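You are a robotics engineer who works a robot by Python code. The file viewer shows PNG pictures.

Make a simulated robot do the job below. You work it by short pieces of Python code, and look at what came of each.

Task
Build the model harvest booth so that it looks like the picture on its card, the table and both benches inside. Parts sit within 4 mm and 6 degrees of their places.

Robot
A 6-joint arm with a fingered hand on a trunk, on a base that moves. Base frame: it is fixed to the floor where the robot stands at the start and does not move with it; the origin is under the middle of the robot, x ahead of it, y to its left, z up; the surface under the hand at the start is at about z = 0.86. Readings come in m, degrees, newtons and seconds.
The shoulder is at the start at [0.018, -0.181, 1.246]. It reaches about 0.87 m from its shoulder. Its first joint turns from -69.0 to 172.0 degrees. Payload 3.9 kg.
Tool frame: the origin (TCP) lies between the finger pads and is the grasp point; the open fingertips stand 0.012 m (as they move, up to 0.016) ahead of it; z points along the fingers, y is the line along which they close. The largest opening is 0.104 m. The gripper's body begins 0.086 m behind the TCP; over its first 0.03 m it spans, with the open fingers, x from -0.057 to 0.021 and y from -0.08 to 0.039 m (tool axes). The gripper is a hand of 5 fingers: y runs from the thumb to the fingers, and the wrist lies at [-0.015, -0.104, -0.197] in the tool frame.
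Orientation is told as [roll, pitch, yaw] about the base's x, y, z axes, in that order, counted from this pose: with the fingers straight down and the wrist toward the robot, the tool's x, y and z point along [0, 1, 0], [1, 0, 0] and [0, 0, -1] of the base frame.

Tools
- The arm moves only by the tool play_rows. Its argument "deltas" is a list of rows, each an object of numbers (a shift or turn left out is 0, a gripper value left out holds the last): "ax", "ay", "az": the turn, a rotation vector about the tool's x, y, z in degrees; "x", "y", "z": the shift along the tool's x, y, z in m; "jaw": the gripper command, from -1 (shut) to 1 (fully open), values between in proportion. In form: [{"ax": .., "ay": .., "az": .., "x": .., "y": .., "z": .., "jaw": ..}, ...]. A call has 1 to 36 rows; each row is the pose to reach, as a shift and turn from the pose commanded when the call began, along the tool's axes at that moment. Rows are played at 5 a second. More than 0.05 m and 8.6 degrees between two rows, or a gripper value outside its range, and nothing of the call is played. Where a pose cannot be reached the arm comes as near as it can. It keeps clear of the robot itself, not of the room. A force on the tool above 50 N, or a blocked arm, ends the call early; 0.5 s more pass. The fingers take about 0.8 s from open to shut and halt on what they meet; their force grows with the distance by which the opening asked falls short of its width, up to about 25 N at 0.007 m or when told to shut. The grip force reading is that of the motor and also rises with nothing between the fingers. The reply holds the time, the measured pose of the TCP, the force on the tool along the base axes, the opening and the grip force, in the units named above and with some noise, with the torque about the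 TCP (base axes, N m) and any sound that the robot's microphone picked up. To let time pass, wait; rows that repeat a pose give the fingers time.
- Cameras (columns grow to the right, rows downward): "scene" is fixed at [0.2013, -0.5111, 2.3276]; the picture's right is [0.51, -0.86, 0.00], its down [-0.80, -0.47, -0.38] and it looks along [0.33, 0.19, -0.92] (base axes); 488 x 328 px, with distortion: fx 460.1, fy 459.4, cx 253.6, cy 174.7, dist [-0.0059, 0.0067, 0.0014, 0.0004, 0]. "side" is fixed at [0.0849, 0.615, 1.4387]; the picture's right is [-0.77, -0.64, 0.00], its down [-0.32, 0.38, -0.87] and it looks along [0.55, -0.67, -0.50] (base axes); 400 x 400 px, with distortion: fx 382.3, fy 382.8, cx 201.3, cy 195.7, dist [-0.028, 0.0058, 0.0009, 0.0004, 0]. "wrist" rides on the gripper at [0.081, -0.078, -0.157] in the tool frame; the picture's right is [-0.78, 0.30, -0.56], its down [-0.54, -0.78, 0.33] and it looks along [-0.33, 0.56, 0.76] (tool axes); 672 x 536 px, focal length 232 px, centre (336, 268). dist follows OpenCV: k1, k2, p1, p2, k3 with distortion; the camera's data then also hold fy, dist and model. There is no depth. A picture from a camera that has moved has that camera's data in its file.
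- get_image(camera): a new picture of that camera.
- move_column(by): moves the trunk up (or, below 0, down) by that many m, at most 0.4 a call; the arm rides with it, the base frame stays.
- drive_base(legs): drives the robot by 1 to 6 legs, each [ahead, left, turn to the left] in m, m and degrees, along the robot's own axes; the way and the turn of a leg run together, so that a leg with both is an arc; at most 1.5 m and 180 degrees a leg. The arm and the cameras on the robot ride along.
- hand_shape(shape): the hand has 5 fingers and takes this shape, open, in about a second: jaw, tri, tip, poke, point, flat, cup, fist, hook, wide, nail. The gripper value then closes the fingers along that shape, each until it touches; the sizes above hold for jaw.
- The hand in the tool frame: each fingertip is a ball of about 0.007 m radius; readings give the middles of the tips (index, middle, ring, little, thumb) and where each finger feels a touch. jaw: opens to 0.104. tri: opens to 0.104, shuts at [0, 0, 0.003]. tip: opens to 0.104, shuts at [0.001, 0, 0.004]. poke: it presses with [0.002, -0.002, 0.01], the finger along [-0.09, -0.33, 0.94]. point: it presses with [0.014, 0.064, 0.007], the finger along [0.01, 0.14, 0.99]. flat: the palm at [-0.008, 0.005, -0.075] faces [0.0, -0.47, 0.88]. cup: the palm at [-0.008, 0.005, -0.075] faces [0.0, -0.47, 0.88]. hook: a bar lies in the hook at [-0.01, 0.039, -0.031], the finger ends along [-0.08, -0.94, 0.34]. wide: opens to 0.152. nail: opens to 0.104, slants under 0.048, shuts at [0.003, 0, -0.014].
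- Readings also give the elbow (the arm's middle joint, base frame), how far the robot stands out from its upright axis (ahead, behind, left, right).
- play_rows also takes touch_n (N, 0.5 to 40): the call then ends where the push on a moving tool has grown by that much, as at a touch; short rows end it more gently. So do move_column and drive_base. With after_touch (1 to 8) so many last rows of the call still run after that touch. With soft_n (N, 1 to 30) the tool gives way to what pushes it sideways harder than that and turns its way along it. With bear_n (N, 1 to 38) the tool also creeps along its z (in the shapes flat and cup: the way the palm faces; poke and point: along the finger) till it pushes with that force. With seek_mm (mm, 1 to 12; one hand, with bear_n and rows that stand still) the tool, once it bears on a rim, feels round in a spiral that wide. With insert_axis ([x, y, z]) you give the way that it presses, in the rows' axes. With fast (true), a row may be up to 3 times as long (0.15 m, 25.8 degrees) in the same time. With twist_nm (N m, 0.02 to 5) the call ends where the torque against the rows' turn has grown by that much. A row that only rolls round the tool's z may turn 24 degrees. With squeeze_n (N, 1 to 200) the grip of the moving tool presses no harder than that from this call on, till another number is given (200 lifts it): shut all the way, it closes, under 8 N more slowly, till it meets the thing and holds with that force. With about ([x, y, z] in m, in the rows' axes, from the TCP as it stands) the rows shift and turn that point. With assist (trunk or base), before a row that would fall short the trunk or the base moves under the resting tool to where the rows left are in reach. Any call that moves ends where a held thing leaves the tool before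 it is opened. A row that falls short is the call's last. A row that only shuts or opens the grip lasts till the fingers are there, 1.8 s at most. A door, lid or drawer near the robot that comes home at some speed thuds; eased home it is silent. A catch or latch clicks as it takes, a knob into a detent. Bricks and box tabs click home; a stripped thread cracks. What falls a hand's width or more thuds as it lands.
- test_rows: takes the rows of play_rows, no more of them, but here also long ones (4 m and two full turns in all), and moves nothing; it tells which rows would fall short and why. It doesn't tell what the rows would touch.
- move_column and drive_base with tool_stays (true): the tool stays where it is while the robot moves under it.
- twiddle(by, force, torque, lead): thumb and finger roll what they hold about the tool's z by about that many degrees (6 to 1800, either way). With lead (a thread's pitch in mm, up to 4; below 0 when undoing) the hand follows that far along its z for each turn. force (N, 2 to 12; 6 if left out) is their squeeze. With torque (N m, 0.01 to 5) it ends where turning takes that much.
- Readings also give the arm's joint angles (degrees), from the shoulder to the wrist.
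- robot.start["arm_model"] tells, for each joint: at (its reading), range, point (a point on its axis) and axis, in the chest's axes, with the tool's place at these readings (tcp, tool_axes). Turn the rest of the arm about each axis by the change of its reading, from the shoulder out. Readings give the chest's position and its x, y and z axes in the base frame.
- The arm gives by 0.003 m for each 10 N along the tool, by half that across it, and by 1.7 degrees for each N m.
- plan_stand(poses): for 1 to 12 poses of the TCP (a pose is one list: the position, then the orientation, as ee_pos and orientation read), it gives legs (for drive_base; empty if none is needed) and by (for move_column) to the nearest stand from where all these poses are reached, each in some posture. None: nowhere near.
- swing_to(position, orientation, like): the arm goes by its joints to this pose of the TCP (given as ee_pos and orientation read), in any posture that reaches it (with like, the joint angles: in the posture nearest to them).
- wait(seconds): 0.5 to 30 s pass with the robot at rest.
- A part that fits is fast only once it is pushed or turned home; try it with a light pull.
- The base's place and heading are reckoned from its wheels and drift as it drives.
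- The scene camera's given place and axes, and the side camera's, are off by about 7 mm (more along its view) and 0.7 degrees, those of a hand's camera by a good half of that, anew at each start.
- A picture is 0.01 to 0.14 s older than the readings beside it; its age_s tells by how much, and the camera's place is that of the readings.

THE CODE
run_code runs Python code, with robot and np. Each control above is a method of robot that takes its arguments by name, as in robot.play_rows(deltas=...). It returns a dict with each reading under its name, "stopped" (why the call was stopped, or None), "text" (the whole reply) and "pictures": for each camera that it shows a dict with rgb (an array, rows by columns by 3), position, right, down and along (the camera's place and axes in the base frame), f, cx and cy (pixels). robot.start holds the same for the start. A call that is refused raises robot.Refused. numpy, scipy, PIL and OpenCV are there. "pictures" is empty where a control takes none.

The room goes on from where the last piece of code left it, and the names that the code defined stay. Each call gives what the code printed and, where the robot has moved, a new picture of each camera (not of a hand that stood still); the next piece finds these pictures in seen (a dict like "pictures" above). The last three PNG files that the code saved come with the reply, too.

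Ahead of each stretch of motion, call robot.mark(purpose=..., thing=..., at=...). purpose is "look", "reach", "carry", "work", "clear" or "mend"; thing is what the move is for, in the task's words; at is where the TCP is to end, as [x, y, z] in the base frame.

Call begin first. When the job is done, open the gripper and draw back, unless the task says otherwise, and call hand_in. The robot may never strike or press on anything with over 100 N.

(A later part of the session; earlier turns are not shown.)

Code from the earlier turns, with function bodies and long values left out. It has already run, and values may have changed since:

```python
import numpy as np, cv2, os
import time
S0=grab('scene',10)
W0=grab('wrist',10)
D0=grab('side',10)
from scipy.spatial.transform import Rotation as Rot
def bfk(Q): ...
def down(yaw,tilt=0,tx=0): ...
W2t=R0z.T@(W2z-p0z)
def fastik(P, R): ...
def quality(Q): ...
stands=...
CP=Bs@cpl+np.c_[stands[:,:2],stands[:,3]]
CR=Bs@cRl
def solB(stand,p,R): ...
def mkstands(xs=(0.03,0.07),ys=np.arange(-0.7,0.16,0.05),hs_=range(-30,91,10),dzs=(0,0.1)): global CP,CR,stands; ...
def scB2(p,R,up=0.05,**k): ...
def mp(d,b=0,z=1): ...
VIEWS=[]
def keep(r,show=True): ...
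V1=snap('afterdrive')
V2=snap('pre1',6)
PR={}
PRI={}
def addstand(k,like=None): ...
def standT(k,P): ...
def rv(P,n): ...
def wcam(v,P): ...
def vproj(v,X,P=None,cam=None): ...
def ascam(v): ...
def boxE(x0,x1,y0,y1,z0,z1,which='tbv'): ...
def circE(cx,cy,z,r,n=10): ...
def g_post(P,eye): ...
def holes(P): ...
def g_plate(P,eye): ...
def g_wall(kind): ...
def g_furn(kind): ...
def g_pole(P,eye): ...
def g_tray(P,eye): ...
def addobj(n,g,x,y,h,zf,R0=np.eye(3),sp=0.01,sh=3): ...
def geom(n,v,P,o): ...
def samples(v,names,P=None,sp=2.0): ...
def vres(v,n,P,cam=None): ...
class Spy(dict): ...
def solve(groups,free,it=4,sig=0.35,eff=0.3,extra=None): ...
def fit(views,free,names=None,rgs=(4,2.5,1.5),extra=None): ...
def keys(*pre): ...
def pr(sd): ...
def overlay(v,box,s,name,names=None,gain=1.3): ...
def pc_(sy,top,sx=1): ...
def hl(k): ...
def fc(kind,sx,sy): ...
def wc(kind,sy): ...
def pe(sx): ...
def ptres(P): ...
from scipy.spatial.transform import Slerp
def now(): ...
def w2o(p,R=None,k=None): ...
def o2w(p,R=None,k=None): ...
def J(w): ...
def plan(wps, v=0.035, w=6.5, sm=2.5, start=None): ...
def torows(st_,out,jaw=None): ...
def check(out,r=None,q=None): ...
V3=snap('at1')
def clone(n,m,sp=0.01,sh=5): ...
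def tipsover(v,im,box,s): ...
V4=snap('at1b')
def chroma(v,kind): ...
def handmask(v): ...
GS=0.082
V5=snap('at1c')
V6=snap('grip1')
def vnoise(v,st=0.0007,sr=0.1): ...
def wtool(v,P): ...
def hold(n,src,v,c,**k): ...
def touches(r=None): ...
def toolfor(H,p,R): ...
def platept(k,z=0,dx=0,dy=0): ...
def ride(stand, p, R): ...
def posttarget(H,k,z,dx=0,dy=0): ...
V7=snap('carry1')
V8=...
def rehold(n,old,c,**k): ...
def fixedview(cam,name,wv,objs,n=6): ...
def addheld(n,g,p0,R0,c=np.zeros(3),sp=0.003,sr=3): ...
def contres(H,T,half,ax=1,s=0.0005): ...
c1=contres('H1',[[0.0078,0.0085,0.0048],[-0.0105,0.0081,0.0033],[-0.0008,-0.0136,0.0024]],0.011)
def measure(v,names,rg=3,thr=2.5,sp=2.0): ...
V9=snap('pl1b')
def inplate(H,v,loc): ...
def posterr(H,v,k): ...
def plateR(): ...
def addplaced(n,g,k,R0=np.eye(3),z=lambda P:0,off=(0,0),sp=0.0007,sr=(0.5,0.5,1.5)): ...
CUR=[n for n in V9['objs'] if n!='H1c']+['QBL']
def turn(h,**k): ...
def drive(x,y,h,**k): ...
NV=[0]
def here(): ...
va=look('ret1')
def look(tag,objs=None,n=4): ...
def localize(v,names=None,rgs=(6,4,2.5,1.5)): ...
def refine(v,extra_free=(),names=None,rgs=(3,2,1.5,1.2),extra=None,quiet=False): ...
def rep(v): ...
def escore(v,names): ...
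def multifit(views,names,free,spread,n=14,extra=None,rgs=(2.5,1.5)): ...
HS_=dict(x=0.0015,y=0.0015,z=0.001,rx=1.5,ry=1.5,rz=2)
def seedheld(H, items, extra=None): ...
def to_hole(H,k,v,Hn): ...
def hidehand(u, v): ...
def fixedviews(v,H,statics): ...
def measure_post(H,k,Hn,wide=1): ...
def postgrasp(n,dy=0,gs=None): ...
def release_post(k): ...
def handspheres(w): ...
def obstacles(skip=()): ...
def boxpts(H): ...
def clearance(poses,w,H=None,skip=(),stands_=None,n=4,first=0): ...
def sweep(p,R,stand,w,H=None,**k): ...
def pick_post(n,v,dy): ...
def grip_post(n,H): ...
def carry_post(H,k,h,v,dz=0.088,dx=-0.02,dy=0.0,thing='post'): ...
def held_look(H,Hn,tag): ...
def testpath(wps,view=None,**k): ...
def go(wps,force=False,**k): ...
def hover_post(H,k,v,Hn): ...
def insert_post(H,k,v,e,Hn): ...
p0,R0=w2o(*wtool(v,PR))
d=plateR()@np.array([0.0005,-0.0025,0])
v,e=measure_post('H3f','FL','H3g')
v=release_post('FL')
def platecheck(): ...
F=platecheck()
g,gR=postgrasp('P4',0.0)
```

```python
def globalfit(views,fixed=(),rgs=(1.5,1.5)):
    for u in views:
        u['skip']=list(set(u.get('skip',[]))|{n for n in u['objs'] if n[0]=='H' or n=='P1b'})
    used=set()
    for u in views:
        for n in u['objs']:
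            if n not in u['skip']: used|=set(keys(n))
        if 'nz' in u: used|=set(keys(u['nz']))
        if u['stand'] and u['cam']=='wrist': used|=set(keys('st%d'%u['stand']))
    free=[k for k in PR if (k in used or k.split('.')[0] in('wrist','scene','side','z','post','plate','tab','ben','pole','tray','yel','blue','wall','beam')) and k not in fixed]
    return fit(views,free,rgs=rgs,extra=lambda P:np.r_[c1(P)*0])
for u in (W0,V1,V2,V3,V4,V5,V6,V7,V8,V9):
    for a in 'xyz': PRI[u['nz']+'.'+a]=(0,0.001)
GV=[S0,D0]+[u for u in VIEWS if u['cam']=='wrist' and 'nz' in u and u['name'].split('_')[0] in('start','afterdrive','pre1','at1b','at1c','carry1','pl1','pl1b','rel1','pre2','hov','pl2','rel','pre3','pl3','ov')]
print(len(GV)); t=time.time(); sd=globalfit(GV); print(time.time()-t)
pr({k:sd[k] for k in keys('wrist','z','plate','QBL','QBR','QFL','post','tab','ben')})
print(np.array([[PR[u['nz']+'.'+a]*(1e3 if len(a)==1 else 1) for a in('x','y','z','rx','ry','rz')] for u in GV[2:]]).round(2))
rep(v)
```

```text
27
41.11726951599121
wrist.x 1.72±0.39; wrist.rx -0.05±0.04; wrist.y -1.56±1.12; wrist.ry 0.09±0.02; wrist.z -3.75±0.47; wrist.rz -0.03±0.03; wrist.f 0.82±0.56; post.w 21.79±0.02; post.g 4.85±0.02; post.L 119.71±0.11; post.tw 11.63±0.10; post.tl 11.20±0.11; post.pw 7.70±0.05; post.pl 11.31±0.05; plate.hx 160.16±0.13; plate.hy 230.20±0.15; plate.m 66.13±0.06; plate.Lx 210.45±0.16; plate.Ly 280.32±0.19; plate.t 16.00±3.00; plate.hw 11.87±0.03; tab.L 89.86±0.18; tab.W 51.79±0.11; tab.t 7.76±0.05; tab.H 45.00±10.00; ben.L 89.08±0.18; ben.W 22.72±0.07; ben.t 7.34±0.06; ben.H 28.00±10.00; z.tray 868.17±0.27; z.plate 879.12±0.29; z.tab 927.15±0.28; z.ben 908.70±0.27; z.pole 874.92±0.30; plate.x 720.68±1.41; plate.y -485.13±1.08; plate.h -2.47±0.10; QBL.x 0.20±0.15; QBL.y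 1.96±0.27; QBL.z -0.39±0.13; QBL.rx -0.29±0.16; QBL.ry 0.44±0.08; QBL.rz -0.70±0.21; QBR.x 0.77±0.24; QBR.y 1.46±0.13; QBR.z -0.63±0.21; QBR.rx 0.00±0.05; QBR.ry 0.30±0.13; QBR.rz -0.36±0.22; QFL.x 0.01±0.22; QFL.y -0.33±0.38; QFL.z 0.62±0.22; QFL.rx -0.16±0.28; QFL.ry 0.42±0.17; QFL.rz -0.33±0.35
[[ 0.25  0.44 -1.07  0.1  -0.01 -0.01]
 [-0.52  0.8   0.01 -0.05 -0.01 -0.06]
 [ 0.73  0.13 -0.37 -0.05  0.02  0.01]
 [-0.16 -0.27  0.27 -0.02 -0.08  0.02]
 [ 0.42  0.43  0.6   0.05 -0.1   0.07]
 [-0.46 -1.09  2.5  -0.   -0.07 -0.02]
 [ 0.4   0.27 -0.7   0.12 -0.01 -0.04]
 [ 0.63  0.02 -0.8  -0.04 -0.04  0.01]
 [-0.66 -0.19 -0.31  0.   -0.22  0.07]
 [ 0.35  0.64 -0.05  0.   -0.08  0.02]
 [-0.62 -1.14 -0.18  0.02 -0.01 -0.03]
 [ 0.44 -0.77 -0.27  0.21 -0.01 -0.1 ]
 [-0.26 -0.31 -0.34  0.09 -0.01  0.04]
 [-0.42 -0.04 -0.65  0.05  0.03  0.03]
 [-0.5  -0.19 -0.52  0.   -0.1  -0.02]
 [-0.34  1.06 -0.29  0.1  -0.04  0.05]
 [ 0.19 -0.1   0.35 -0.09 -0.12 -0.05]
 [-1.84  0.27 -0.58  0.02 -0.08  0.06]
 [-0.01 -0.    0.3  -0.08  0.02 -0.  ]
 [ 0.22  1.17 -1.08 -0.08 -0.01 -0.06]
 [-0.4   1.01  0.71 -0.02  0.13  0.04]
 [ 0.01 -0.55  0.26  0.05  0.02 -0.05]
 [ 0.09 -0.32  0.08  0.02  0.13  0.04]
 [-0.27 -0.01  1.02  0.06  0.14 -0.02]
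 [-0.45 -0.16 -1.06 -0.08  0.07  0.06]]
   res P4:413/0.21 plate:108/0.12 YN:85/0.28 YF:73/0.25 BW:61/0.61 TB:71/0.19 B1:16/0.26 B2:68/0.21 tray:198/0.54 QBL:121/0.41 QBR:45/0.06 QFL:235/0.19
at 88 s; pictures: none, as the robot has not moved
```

```python
PRI['wrist.y']=(-0.0036,0.0004)
va['objs']=['plate','QBL','P2','P3','P4','TB','B2','tray','YN','YF']; vnoise(va,0.001,0.1); refine(va,names=['plate','QBL'],rgs=(4,2.5,1.5))
GV.append(va); sd=globalfit(GV); pr({k:sd[k] for k in keys('wrist','z','QBL','QBR','QFL',va['nz'])})
def mixR(A,B,t): return Slerp([0,1],Rot.from_matrix([A,B]))(t).as_matrix()
g,gR=postgrasp('P4',0.0); stand=(*here(),57)
p0,R0=now(); back=-R0[:,2]
cp_,cR_=ride(stand,g+[-0.01,-0.02,0.185],gR); cR_=mixR(R0,cR_,0.75); print(cp_)
wps=[(p0+0.035*back,R0,0.02),(p0+0.055*back+[0,0,0.03],R0),(cp_,cR_)]
st_,out=plan(wps,w=7.5); testpath(wps,w=7.5); clearance(out,0.05,first=2); sweep(cp_,cR_,stand,0.036)
```

```text
ret1_2 dp [-0.4  1.3  0.8] dr [-0.33  0.04 -0.04]
   res plate:307/0.09 QBL:216/0.72
wrist.x 2.16±0.34; wrist.rx -0.03±0.03; wrist.y -3.24±0.37; wrist.ry 0.09±0.02; wrist.z -4.08±0.41; wrist.rz -0.04±0.03; wrist.f -0.48±0.51; z.tray 868.35±0.26; z.plate 879.35±0.27; z.tab 927.43±0.26; z.ben 908.93±0.26; z.pole 875.06±0.29; QBL.x -0.38±0.12; QBL.y 0.28±0.19; QBL.z -0.11±0.12; QBL.rx -0.80±0.12; QBL.ry 0.56±0.07; QBL.rz -0.63±0.19; QBR.x 0.47±0.23; QBR.y 1.07±0.12; QBR.z -0.21±0.21; QBR.rx -0.03±0.05; QBR.ry 0.30±0.13; QBR.rz -0.07±0.20; QFL.x 0.06±0.22; QFL.y -0.63±0.38; QFL.z 0.72±0.22; QFL.rx -0.09±0.28; QFL.ry 0.45±0.17; QFL.rz -0.26±0.35; v_ret1_2.x -0.30±0.52; v_ret1_2.rx -0.07±0.03; v_ret1_2.y 1.16±0.63; v_ret1_2.ry 0.12±0.04; v_ret1_2.z 0.81±0.32; v_ret1_2.rz -0.01±0.06
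[ 0.6343 -0.417   1.0683]
rows 17 err 0.0000 sv 0.043 margin 20 maxdq 9 elbowz 0.917 W1z 0.985 qend [ 31.  25. 121.  56. -94.   6.]
   test: every row is in reach
   clear: hand-QFL 24mm@2, hand-plate 43mm@2, hand-tabletop 55mm@2, arm-tabletop 70mm@2
   base gap 0.034   clear: hand-QFL 49mm@2, arm-tabletop 75mm@4, arm-plate 122mm@23, hand-QBL 128mm@0
at 88 s; pictures: scene, wrist, side
```

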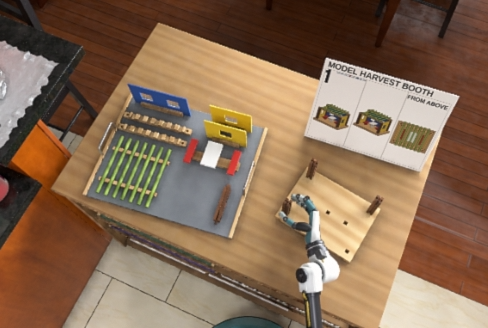

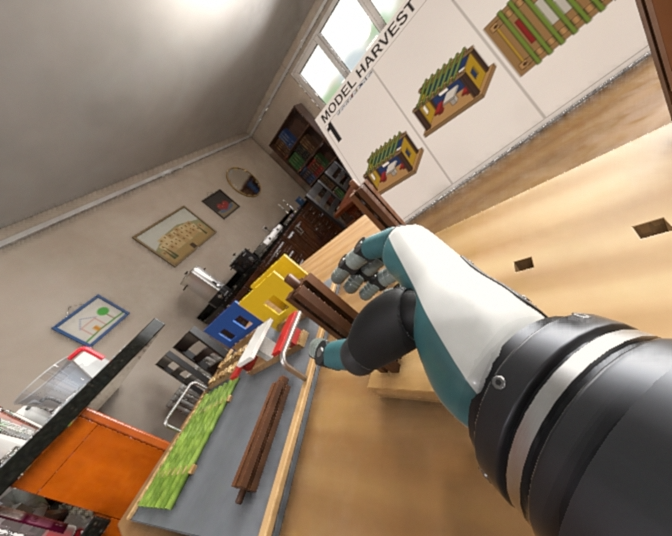

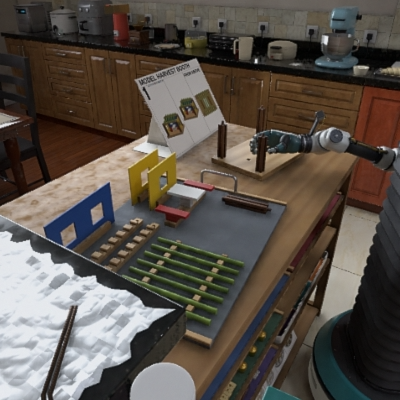

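```python
r=go(wps,w=7.5,jaw=[(0,J(0.05)),(2.1,J(0.05)),(2.4,J(0.036))]); va=look('ret'); refine(va,names=['plate','QBL','QFL','QBR','P4','tray']); GV.append(va)
robot.mark(purpose='reach',thing='fourth post',at=g.tolist())
r=turn(57.5); v=look('pre4'); localize(v,[m for m in CUR if m[0] in 'PTL' or m in('tray','B1','B2')]); GV.append(v)
g,gR=postgrasp('P4',0.001); st_,out=plan([(g+[0,0,0.055],gR),(g,gR)]); clearance(out,0.036,skip=['P4','tray'])
r=pick_post('P4',v,0.001)
def grip_post(n,H,sq=22):
    r=keep(robot.play_rows(deltas=[dict(jaw=-1)],squeeze_n=sq),False); T=touches(); print('grip',r['gripper_width'],r['grasp_force'],r['ft_force'],T)
    assert T[0] is not None and T[4] is not None
    CUR.remove(n); v=look('grip'); refine(v,names=[m for m in CUR if m[0] in 'PT' or m in('tray','B1','B2')],rgs=(4,3,2,1.5),quiet=True)
    hold(H,n,v,np.array([0,0,GS])); PR[H+'.rz']=2; v['objs'].append(H)
    multifit([v],[H],keys(H),HS_,extra=contres(H,T,0)); rep(v); return v
v=grip_post('P4','H4',14); overlay(v,(260,240,430,430),6,'a.png',gain=1.6)
```

```text
rows 17 err 0.0000 sv 0.043 margin 20 maxdq 9 elbowz 0.917 W1z 0.985 qend [ 31.  25. 121.  56. -94.   6.]
  t 91.8 stop:  F [0.0, -0.4, -0.2] w 0.0375 gf 0.1 miss [-1.1  1.  -2.9] [-0.37 -0.19  0.2 ] []
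ret_36 dp [0.7 0.6 3.6] dr [ 0.07  0.08 -0.08]
   res plate:102/0.32 QFL:185/0.20 QBR:50/0.30 P4:259/0.20 tray:259/0.61
stopped: None | clock=93.7 ee_pos=[0.5333, -0.1998, 1.0651] orient=[13.8, -14.4, 86.0] ft_for=[0.1, -0.5, 1.2] torque=[0.01, 0.01, -0.05] grippe=0.0375 grasp_=0.1 joint=[30.7, 23.0, 0.0, 121.7, 54.6, -95.2, 5.5] robot=[0.1026, -0.5256, 57.5]
st8.x -2.56±1.09; st8.y 11.92±1.04; st8.h 1.03±0.11; v_pre4_37.z 0.05±0.40
   res P4:286/0.28 B2:70/0.41 tray:268/0.32
   clear: hand-tabletop 8mm@8, arm-tabletop 41mm@8, hand-handleR 55mm@8, hand-B2 74mm@7
rows 8 err 0.0001 sv 0.069 margin 14 maxdq 10 elbowz 0.957 W1z 1.127 qend [ 26.   5. 105.  26. -97. -37.]
  t 96.4 stop:  F [0.6, 1.1, -0.3] w 0.0375 gf 0.0 miss [ 0.4 -0.1 -0.2] [ 0.07 -0.1  -0.34] []
hov_38 dp [-0.9 -0.6  1.9] dr [-0.08 -0.   -0.02]
   res P4:198/0.17 B2:41/0.81 tray:280/0.32
rows 7 err 0.0001 sv 0.086 margin 18 maxdq 1 elbowz 0.951 W1z 1.099 qend [ 24.   5. 103.  26. -93. -39.]
  t 98.3 stop:  F [0.6, -0.6, -0.2] w 0.0375 gf 0.1 miss [-1.4 -0.6 -1.1] [-0.01 -0.05  0.28] []
[None, None, None, None, None]
grip 0.0179 5.2 [0.6, 0.5, 0.7] [[0.0068, 0.0083, 0.0053], [-0.0101, 0.0047, 0.0027], None, None, [-0.0014, -0.0148, 0.0023]]
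grip_39 dp [ 1.6 -0.4  0.8] dr [-0.02 -0.01 -0.01]
   score 3.42 H4.x -0.36±0.28; H4.rx -1.84±0.54; H4.y -3.38±0.31; H4.ry 1.24±0.49; H4.z 1.26±0.66; H4.rz 5.51±0.24
   res tray:260/0.24 H4:139/0.14
at 100 s; pictures: scene, wrist, side, a.png
```

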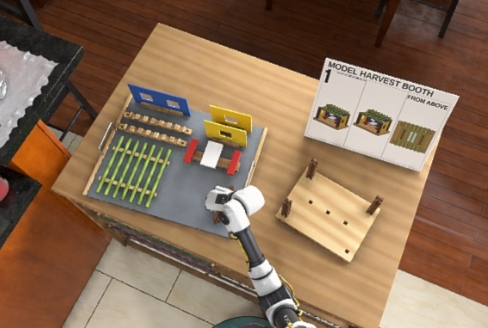

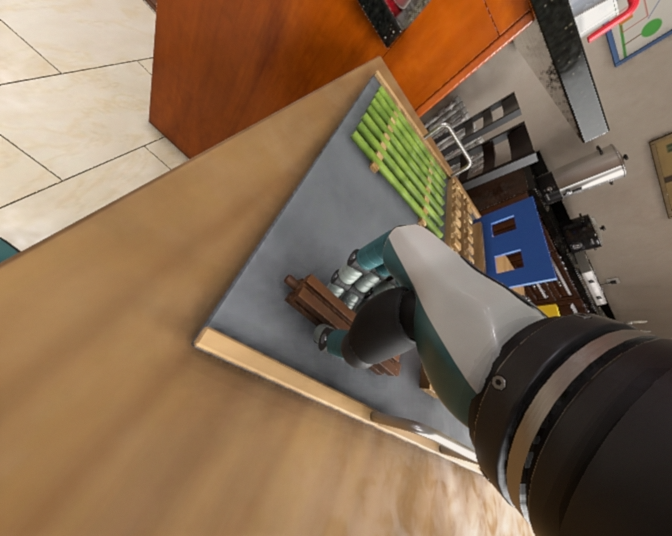

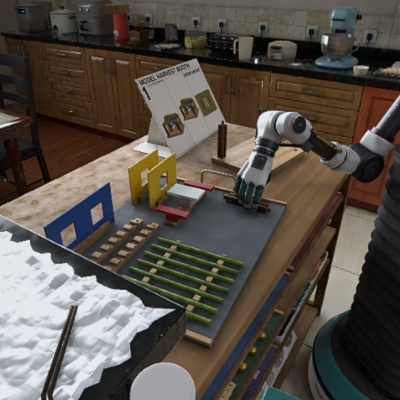

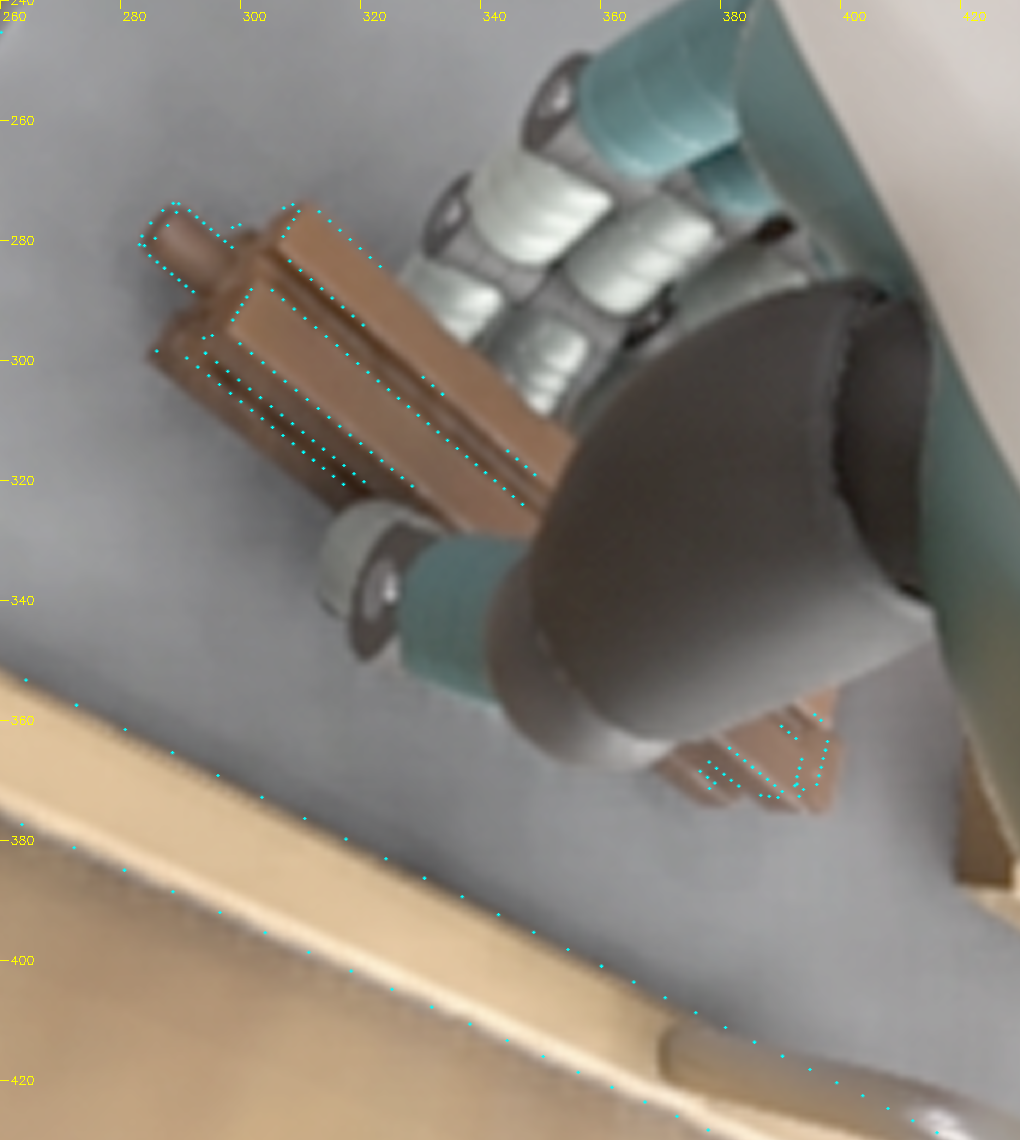

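```python
def carry_post(H,k,h,v,dz=0.088,dx=-0.02,dy=0.0,thing='post',dry=False,pre=()):
    stand=(*here(),h); pp,RR=posttarget(H,k,dz,dx,dy); cp_,cR_=ride(stand,pp,RR); p0,R0=now()
    print(solB(stand,*posttarget(H,k,0)))
    wps=[(p0+[-0.002,0,0.014],R0,0.014),(p0+[-0.012,0,0.07],R0),(cp_,cR_)]
    st_,out=plan(wps,w=7); a=clearance(out,0.02,H,first=3); b=sweep(cp_,cR_,stand,0.02,H)
    if dry:
        testpath(wps+[ride(stand,*posttarget(H,k,-0.008))],w=8.5,v=0.05); return
    assert min(a,b)>0.012
    robot.mark(purpose='carry',thing=thing,at=posttarget(H,k,0)[0].tolist())
    r=go(wps,w=7,pre=pre); assert r['stopped'] is None and touches()[4] is not None
    u=look('car'); GV.append(u); u['hide']=[[(275,265),(330,260),(410,360),(395,380),(360,380)]]; refine(u,names=['tray','B2','TB','plate','QFL'],quiet=True)
    return turn(h)
carry_post('H4','FR',-3,v,dz=0.165,dx=0,dry=True)
```

```text
(array([ 14.8325,  10.7427,   0.    ,  98.0528,  83.4187, -56.9503,  18.1808]), np.float64(0.0682063377213368), np.float64(33.742685669628955))
   clear: held-handleR 37mm@3, arm-tabletop 37mm@18, held-B2 48mm@3, held-tray 56mm@3
   base gap 0.032   clear: held-QFL 30mm@15, arm-tabletop 37mm@0, hand-QFL 69mm@14, held-handleR 123mm@9
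rows 19 err 0.0000 sv 0.068 margin 11 maxdq 9 elbowz 0.936 W1z 1.011 qend [ 15.  11.  97.  84. -57.  17.]
   test: every row is in reach
at 100 s; pictures: scene, wrist, side
```

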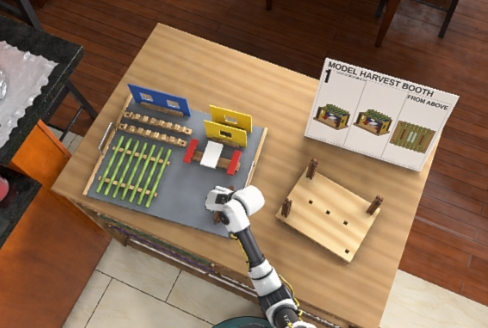

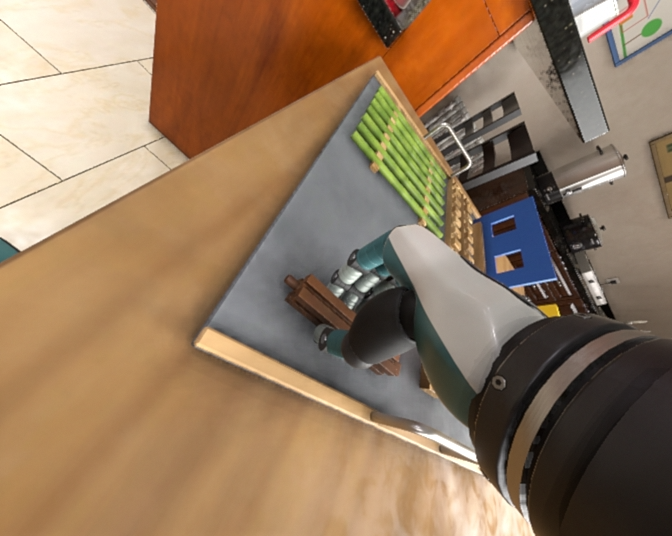

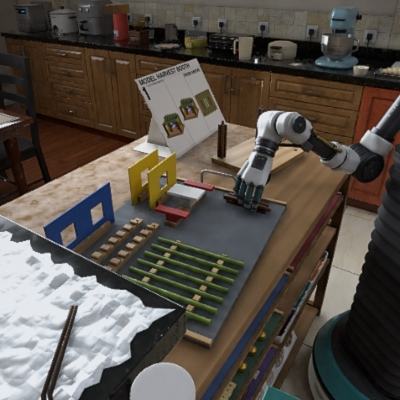

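```python
r=carry_post('H4','FR',-3,v,dz=0.165,dx=0,thing='fourth post',pre=[dict(jaw=-1)])
v=held_look('H4','H4b','pl4'); overlay(v,(200,230,480,536),3.6,'b.png',gain=1.4); posterr('H4b',v,'FR'); GV.append(v)
```

```text
(array([ 14.8325,  10.7427,   0.    ,  98.0528,  83.4187, -56.9503,  18.1808]), np.float64(0.0682063377213368), np.float64(33.742685669628955))
   clear: held-handleR 37mm@3, arm-tabletop 37mm@18, held-B2 48mm@3, held-tray 56mm@3
   base gap 0.032   clear: held-QFL 30mm@15, arm-tabletop 37mm@0, hand-QFL 69mm@14, held-handleR 123mm@9
rows 19 err 0.0001 sv 0.078 margin 11 maxdq 7 elbowz 0.951 W1z 1.102 qend [ 25.  12. 115.  71. -64.  48.]
  t 104.0 stop:  F [-0.6, 0.0, -0.1] w 0.0153 gf 13.8 miss [ 2.  -0.3  1.5] [-0.09  0.17  0.36] []
car_40 dp [-0.5 -0.3 -0.3] dr [ 0.05 -0.01  0.01]
stopped: None | clock=107.0 ee_pos=[0.635, -0.6262, 1.1285] orient=[82.6, -5.4, -1.9] ft_for=[-0.6, 0.0, -1.3] torque=[-0.02, 0.01, 0.01] grippe=0.0146 grasp_=14.3 joint=[25.1, 11.2, 0.0, 115.1, 69.8, -65.5, 47.9] robot=[0.1019, -0.5264, -3.9]
    touch: [[0.0057, 0.0095, 0.0056], [-0.0099, 0.0084, 0.002], [-0.0273, 0.0059, -0.0007], -, [-0.0009, -0.014, 0.0031]]
st9.x -1.25±1.18; st9.y 8.66±1.03; st9.h 0.80±0.10; v_pl4_41.z -0.16±0.60
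   res plate:91/0.09 TB:41/0.27 B1:17/0.43 B2:32/0.22 tray:235/0.43 QFL:189/0.43
   score 4.67 H4b.x -0.64±0.25; H4b.rx 3.51±0.38; H4b.y 0.81±0.25; H4b.ry -3.97±0.27; H4b.z -1.27±0.57; H4b.rz 1.35±0.16
tip err mm [  1.31 -24.42 155.79] rot [-4.43  1.86  1.74]
at 107 s; pictures: scene, wrist, side, b.png
```

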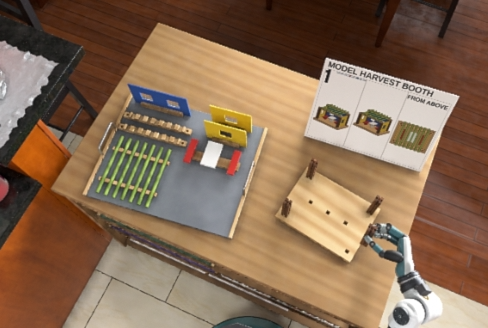

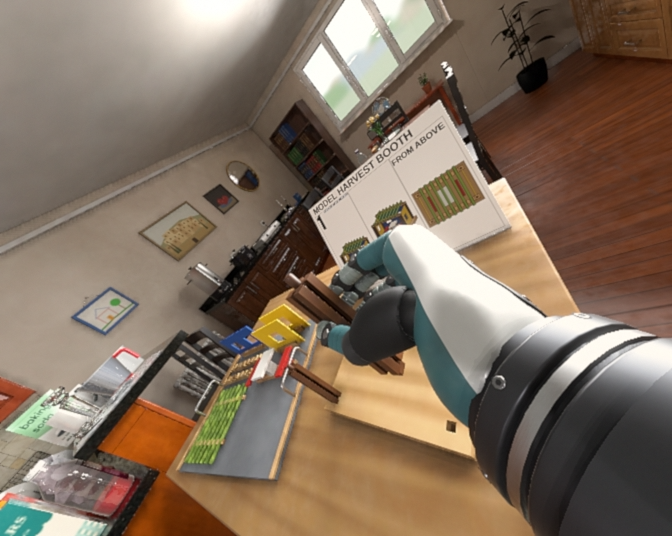

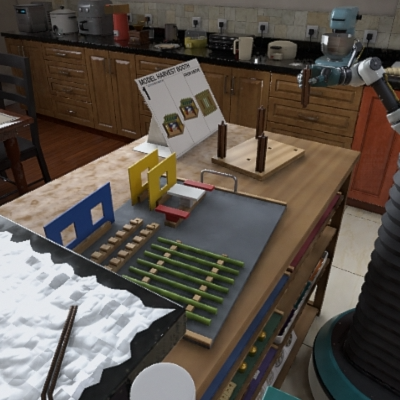

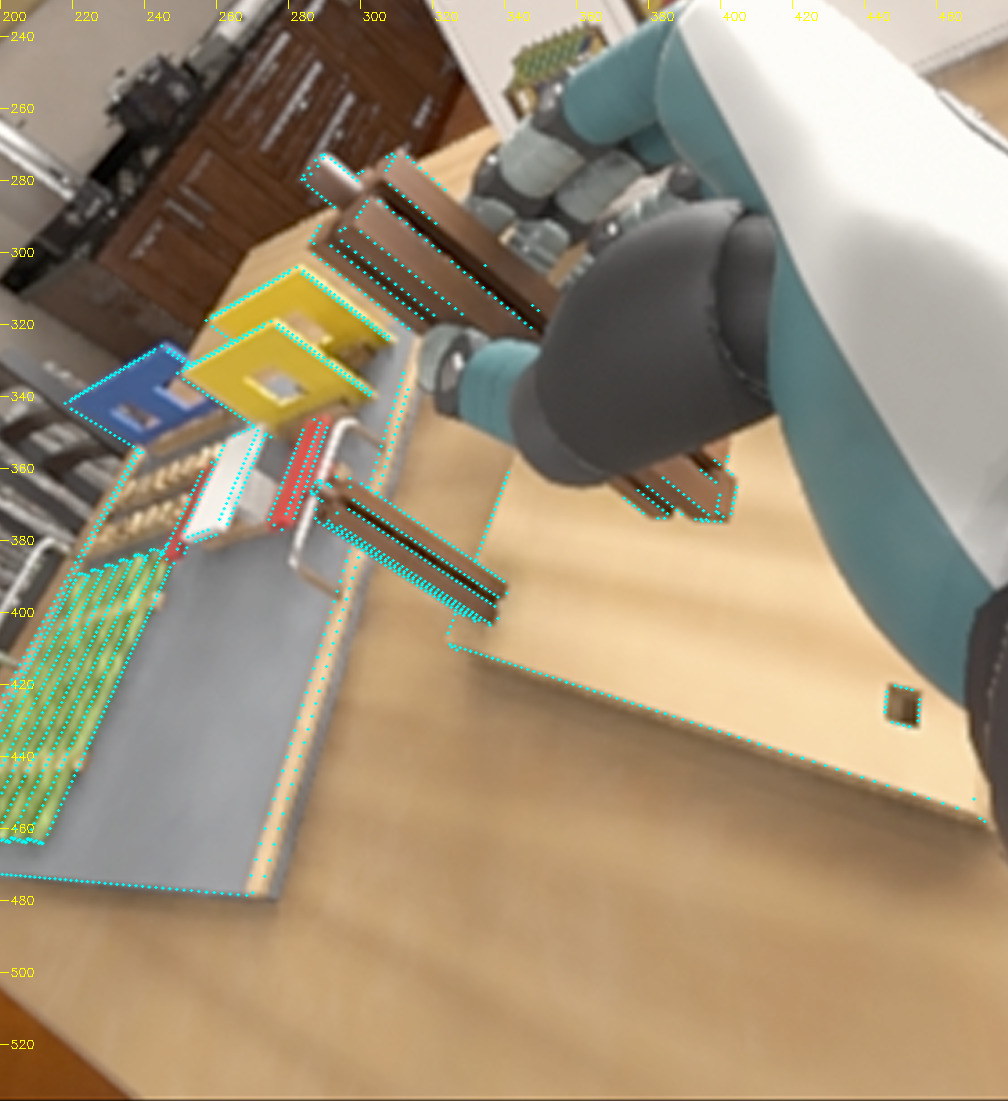

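```python
def hover_post(H,k,v,Hn):
    tp,tR=posttarget(H,k,0.0113+0.005)
    go([(tp+[0,0,0.03],tR),(tp,tR,0.012)],v=0.032,w=4,view=v)
    return measure_post(H,k,Hn)
v,e=hover_post('H4b','FR',v,'H4c'); overlay(v,(355,340,435,400),14,'b.png',gain=1.4)
```

```text
rows 9 err 0.0001 sv 0.065 margin 30 maxdq 6 elbowz 0.932 W1z 1.018 qend [ 14.   8. 100.  84. -54.  18.]
  t 109.0 stop:  F [0.2, 0.5, 0.0] w 0.0141 gf 14.2 miss [-0.3 -0.7  0.4] [ 0.35 -0.2   0.16] []
ov_42 dp [ 0.2  1.9 -1.6] dr [ 0.05  0.02 -0.02]
   score 4.61 H4c.x 0.33±0.26; H4c.rx -0.70±0.38; H4c.y -0.73±0.27; H4c.ry 0.28±0.30; H4c.z -1.38±0.59; H4c.rz -0.57±0.16
tip err mm [0.31 1.09 4.31] rot [ 0.76 -0.77 -0.5 ]
   res plate:103/0.12 QBL:80/0.34 QBR:131/0.10 QFL:263/0.61 H4c:187/0.18
tip err mm [0.27 1.01 4.36] rot [ 0.77 -0.78 -0.51]
[[0.0055, 0.0089, 0.0039], [-0.0102, 0.0073, 0.0029], [-0.0266, 0.0061, 0.0], None, [-0.0004, -0.0142, 0.0028]]
at 109 s; pictures: scene, wrist, side, a.png, b.png
```

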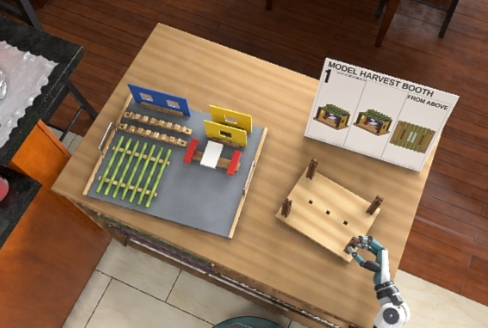

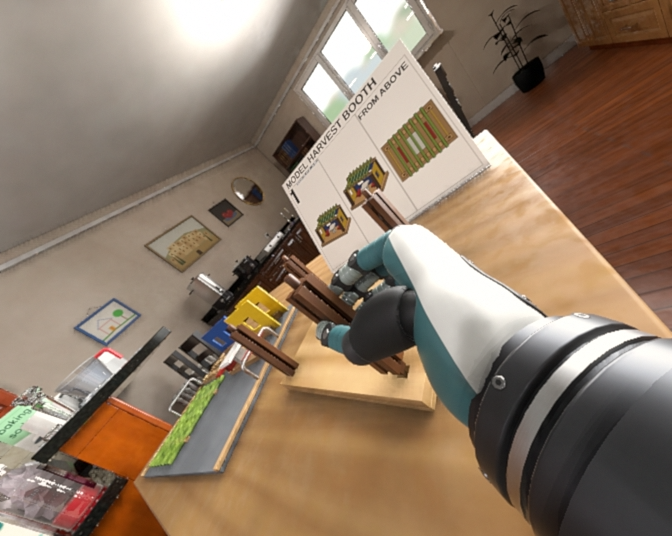

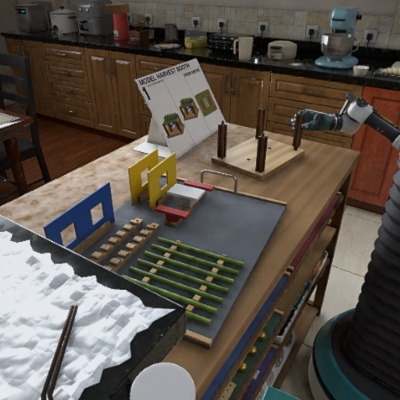

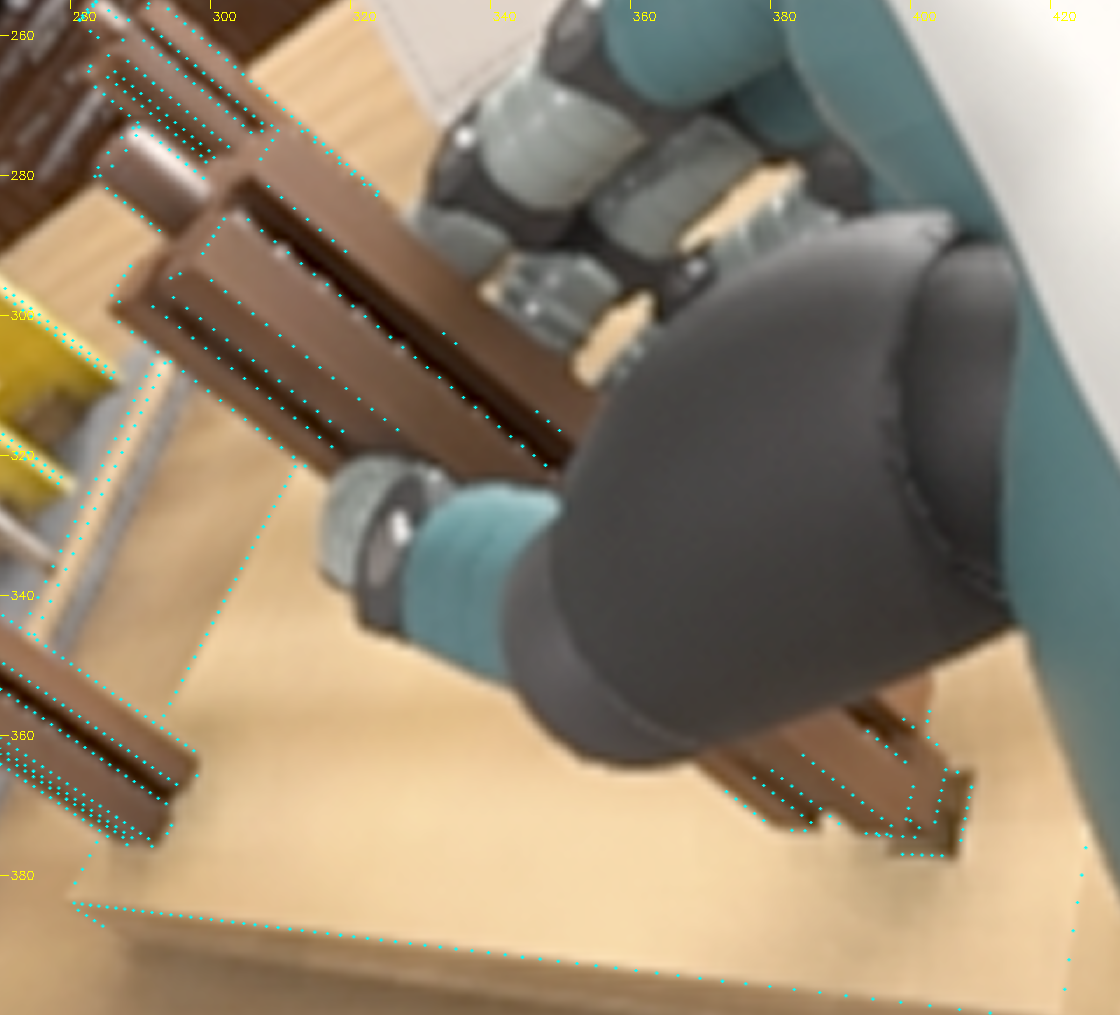

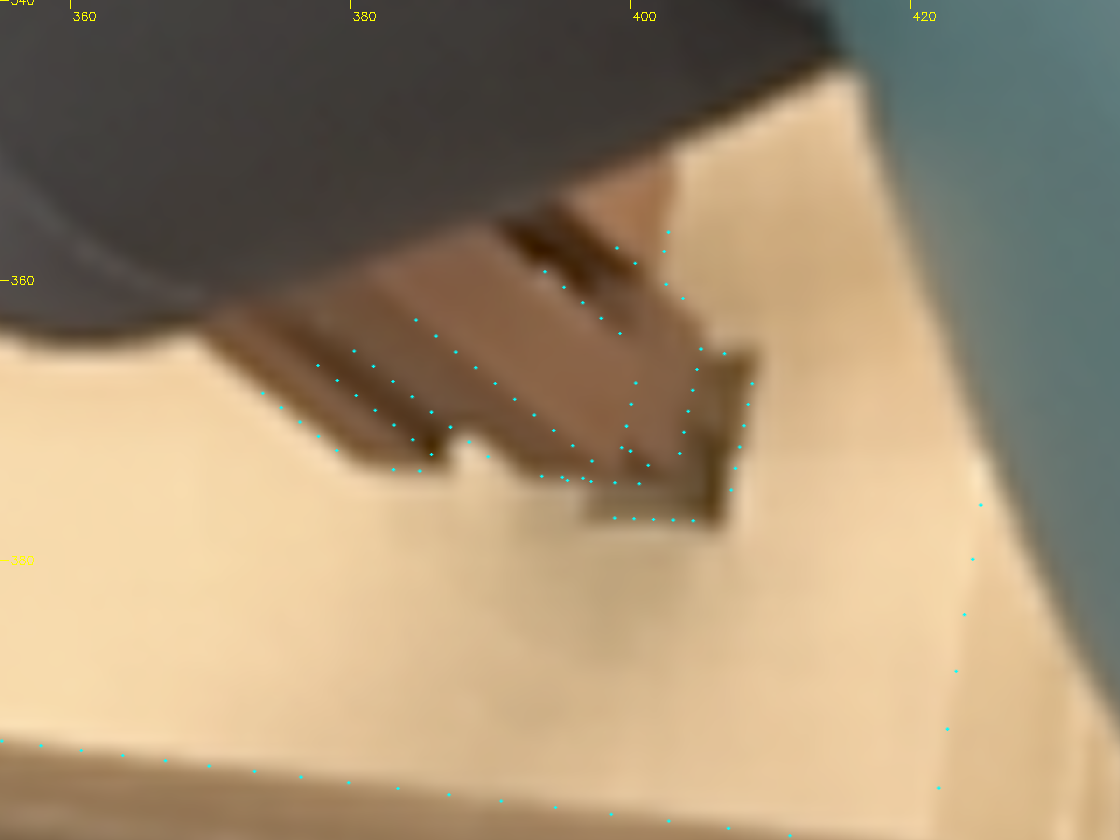

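```python
GV.append(v)
v,e=insert_post('H4c','FR',v,e+[0.0002,0,0],'H4d')
```

```text
rows 8 err 0.0000 sv 0.063 margin 31 maxdq 2 elbowz 0.931 W1z 0.995 qend [ 14.   8.  96.  88. -54.  13.]
  t 111.0 stop: stopped in row 8: the force on the tool changed by as much as was aske F [0.5, -0.4, -0.3] w 0.0141 gf 14.2 miss [ 0.7 -1.3  8.8] [-0.14  0.04 -0.13] []
ov_45 dp [-0.   0.8 -1.1] dr [0.06 0.05 0.08]
   score 4.72 H4d.x 1.52±0.28; H4d.rx 1.01±0.38; H4d.y 1.16±0.26; H4d.ry -1.54±0.32; H4d.z 1.74±0.57; H4d.rz 1.63±0.18
tip err mm [-1.35 -1.44 -9.04] rot [-0.93  1.    0.18]
   res plate:98/0.13 QBL:98/0.37 QBR:176/0.21 QFL:266/0.66 H4d:182/0.19
tip err mm [-1.37 -1.5  -8.95] rot [-0.94  1.    0.15]
[[0.0059, 0.0101, 0.0047], [-0.0097, 0.0077, 0.0025], [-0.0269, 0.0057, -0.0005], None, [-0.0014, -0.0132, 0.003]]
at 111 s; pictures: scene, wrist, side, a.png
```

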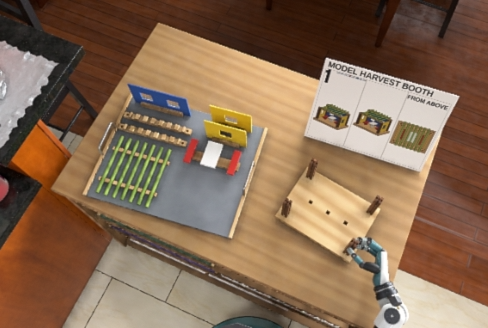

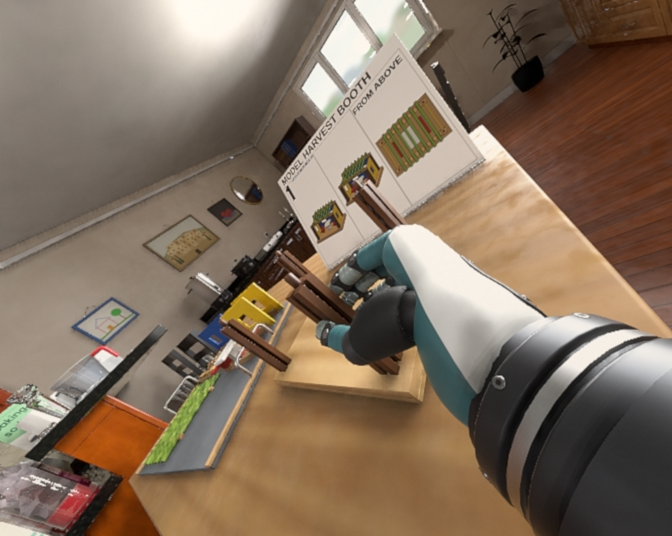

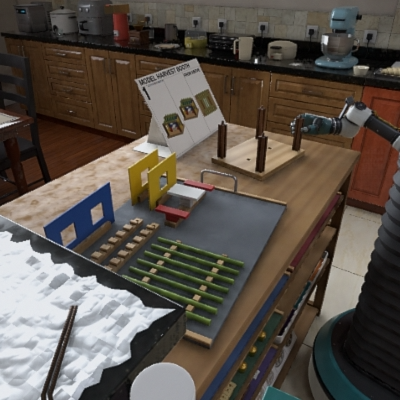

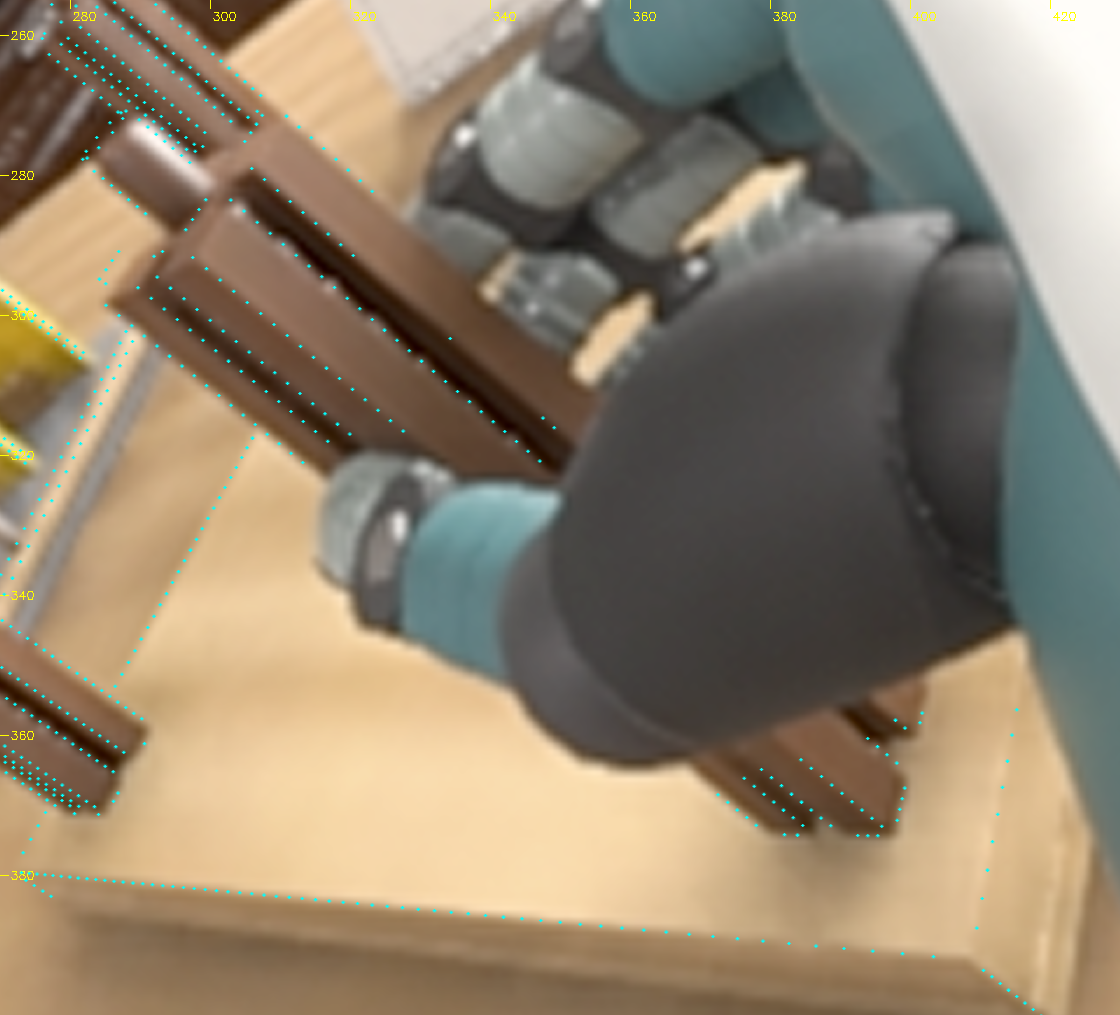

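```python
v=release_post('FR'); GV.append(v); overlay(v,(250,230,470,420),5,'a.png')
YS=np.arange(-0.6,-0.04,0.05); HS=list(range(-30,81,5))
shp=mkstands(xs=(0.035,),ys=YS,hs_=HS,dzs=(0,))
def scB(p,R,zmin=0.93,br=-1):
    P=np.einsum('nji,nj->ni',CR,np.array(p)-CP); i,Q=fastik(P,CR.transpose(0,2,1)@R); sc=np.zeros(len(stands))
    if len(i):
        pp,RR,pts,axs=bfk(Q); W1=pp+RR@W2t-0.0625*axs[:,4]; W1z=CP[i,2]+np.einsum('nj,nj->n',CR[i,2],W1)
        sv,m=quality(Q); ok=(Q[:,5]*br>0)&(Q[:,1]<88)&(W1z>zmin)&(Q[:,1]>np.interp(Q[:,0],[10,35,55],[2,-6,-15]))
        np.maximum.at(sc,i[ok],np.minimum(sv/0.06,m/12)[ok])
    return sc
def xy(n): return np.array([PR[n+'.x'],PR[n+'.y']])
d={n:scB2((*xy(n),z),down(103.8,2),0.06) for n,z in (('B1',0.908),('TB',0.927),('B2',0.908))}; mp(d,0,0)
for yaw in (87.5,-92.5):
    d={k+str(yaw):scB2((*platept(k)[:2],0.905),down(yaw,2),0.08) for k in ('ML','MC','MR')}; mp(d,0,0)
```

```text
rel_48 dp [-0.1  1.5 -1.6] dr [ 0.07  0.06 -0.07]
   score 4.64 QFR.x -0.04±0.18; QFR.y 0.72±0.30; QFR.z 0.01±0.20; QFR.rx -0.29±0.25; QFR.ry 0.33±0.15; QFR.rz 0.10±0.33
   res plate:98/0.10 QBL:95/0.37 QBR:179/0.22 QFL:265/0.66 QFR:244/0.20
      B1                      | TB                      | B2                     
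-0.60 ....................... | ....................... | ....................355
-0.55 ....................... | ....................245 | ..................35666
-0.50 .....................24 | ..................25666 | ................2567764
-0.45 ...................3566 | ................2567775 | ...............4678764.
-0.40 .................356776 | ...............46788752 | .............25678875..
-0.35 ...............25678864 | .............257788752. | ............25777875...
-0.30 ..............46788874. | ............366668762.. | ...........255568751...
-0.25 ............257789874.. | ...........365456763... | ...........44456763....
-0.20 ...........356667874... | ..........353335863.... | ..........34335764.....
-0.15 ..........255446875.... | .........142223664..... | ..........3223564......
-0.10 .........154334775..... | .........32112475...... | ..........2123653......
-0.05 .........332235762..... | .........21.02653...... | ..........211354.......
      ML87.5                  | MC87.5                  | MR87.5                 
-0.60 ..........687778874.... | ........4654457862..... | .......543334775.......
-0.55 .........676567874..... | .......4644346863...... | ......4432235862.......
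-0.50 ........565456975...... | ......2543335874....... | ......432124764........
-0.45 .......364445775....... | ......253224675........ | ......32112575.........
-0.40 .......353345863....... | .......42224763........ | .......2112564.........
-0.35 .......34334674........ | .......3222565......... | .......0112553.........
-0.30 ........3334753........ | ........222564......... | .........12443.........
-0.25 ........223465......... | .........22453......... | ...........232.........
-0.20 .........12454......... | ...........233......... | ..............0........
-0.15 ...........2331........ | ..............1........ | .......................
-0.10 ..............1........ | ....................... | .......................
-0.05 ....................... | ....................... | .......................
      ML-92.5                 | MC-92.5                 | MR-92.5                
-0.60 ....................... | ....................... | .......................
-0.55 ....................... | ....................... | .......................
-0.50 ....................... | ....................... | .......................
-0.45 ....................... | ....................... | ........0..............
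-0.40 ....................... | ........1.............. | .......31..............
-0.35 ....................... | .......31.............. | ......431..............
-0.30 ........20............. | ......242.............. | ......4530.............
-0.25 .......331............. | ......3531............. | ......4642.............
-0.20 .......442............. | .......5530............ | .......5642............
-0.15 .......3531............ | .......3552............ | ........565312.........
-0.10 ........5531........... | ........455311......... | .........45542.........
-0.05 ........35631.......... | .........35553......... | ..........2332.........
at 112 s; pictures: scene, wrist, side, a.png
```

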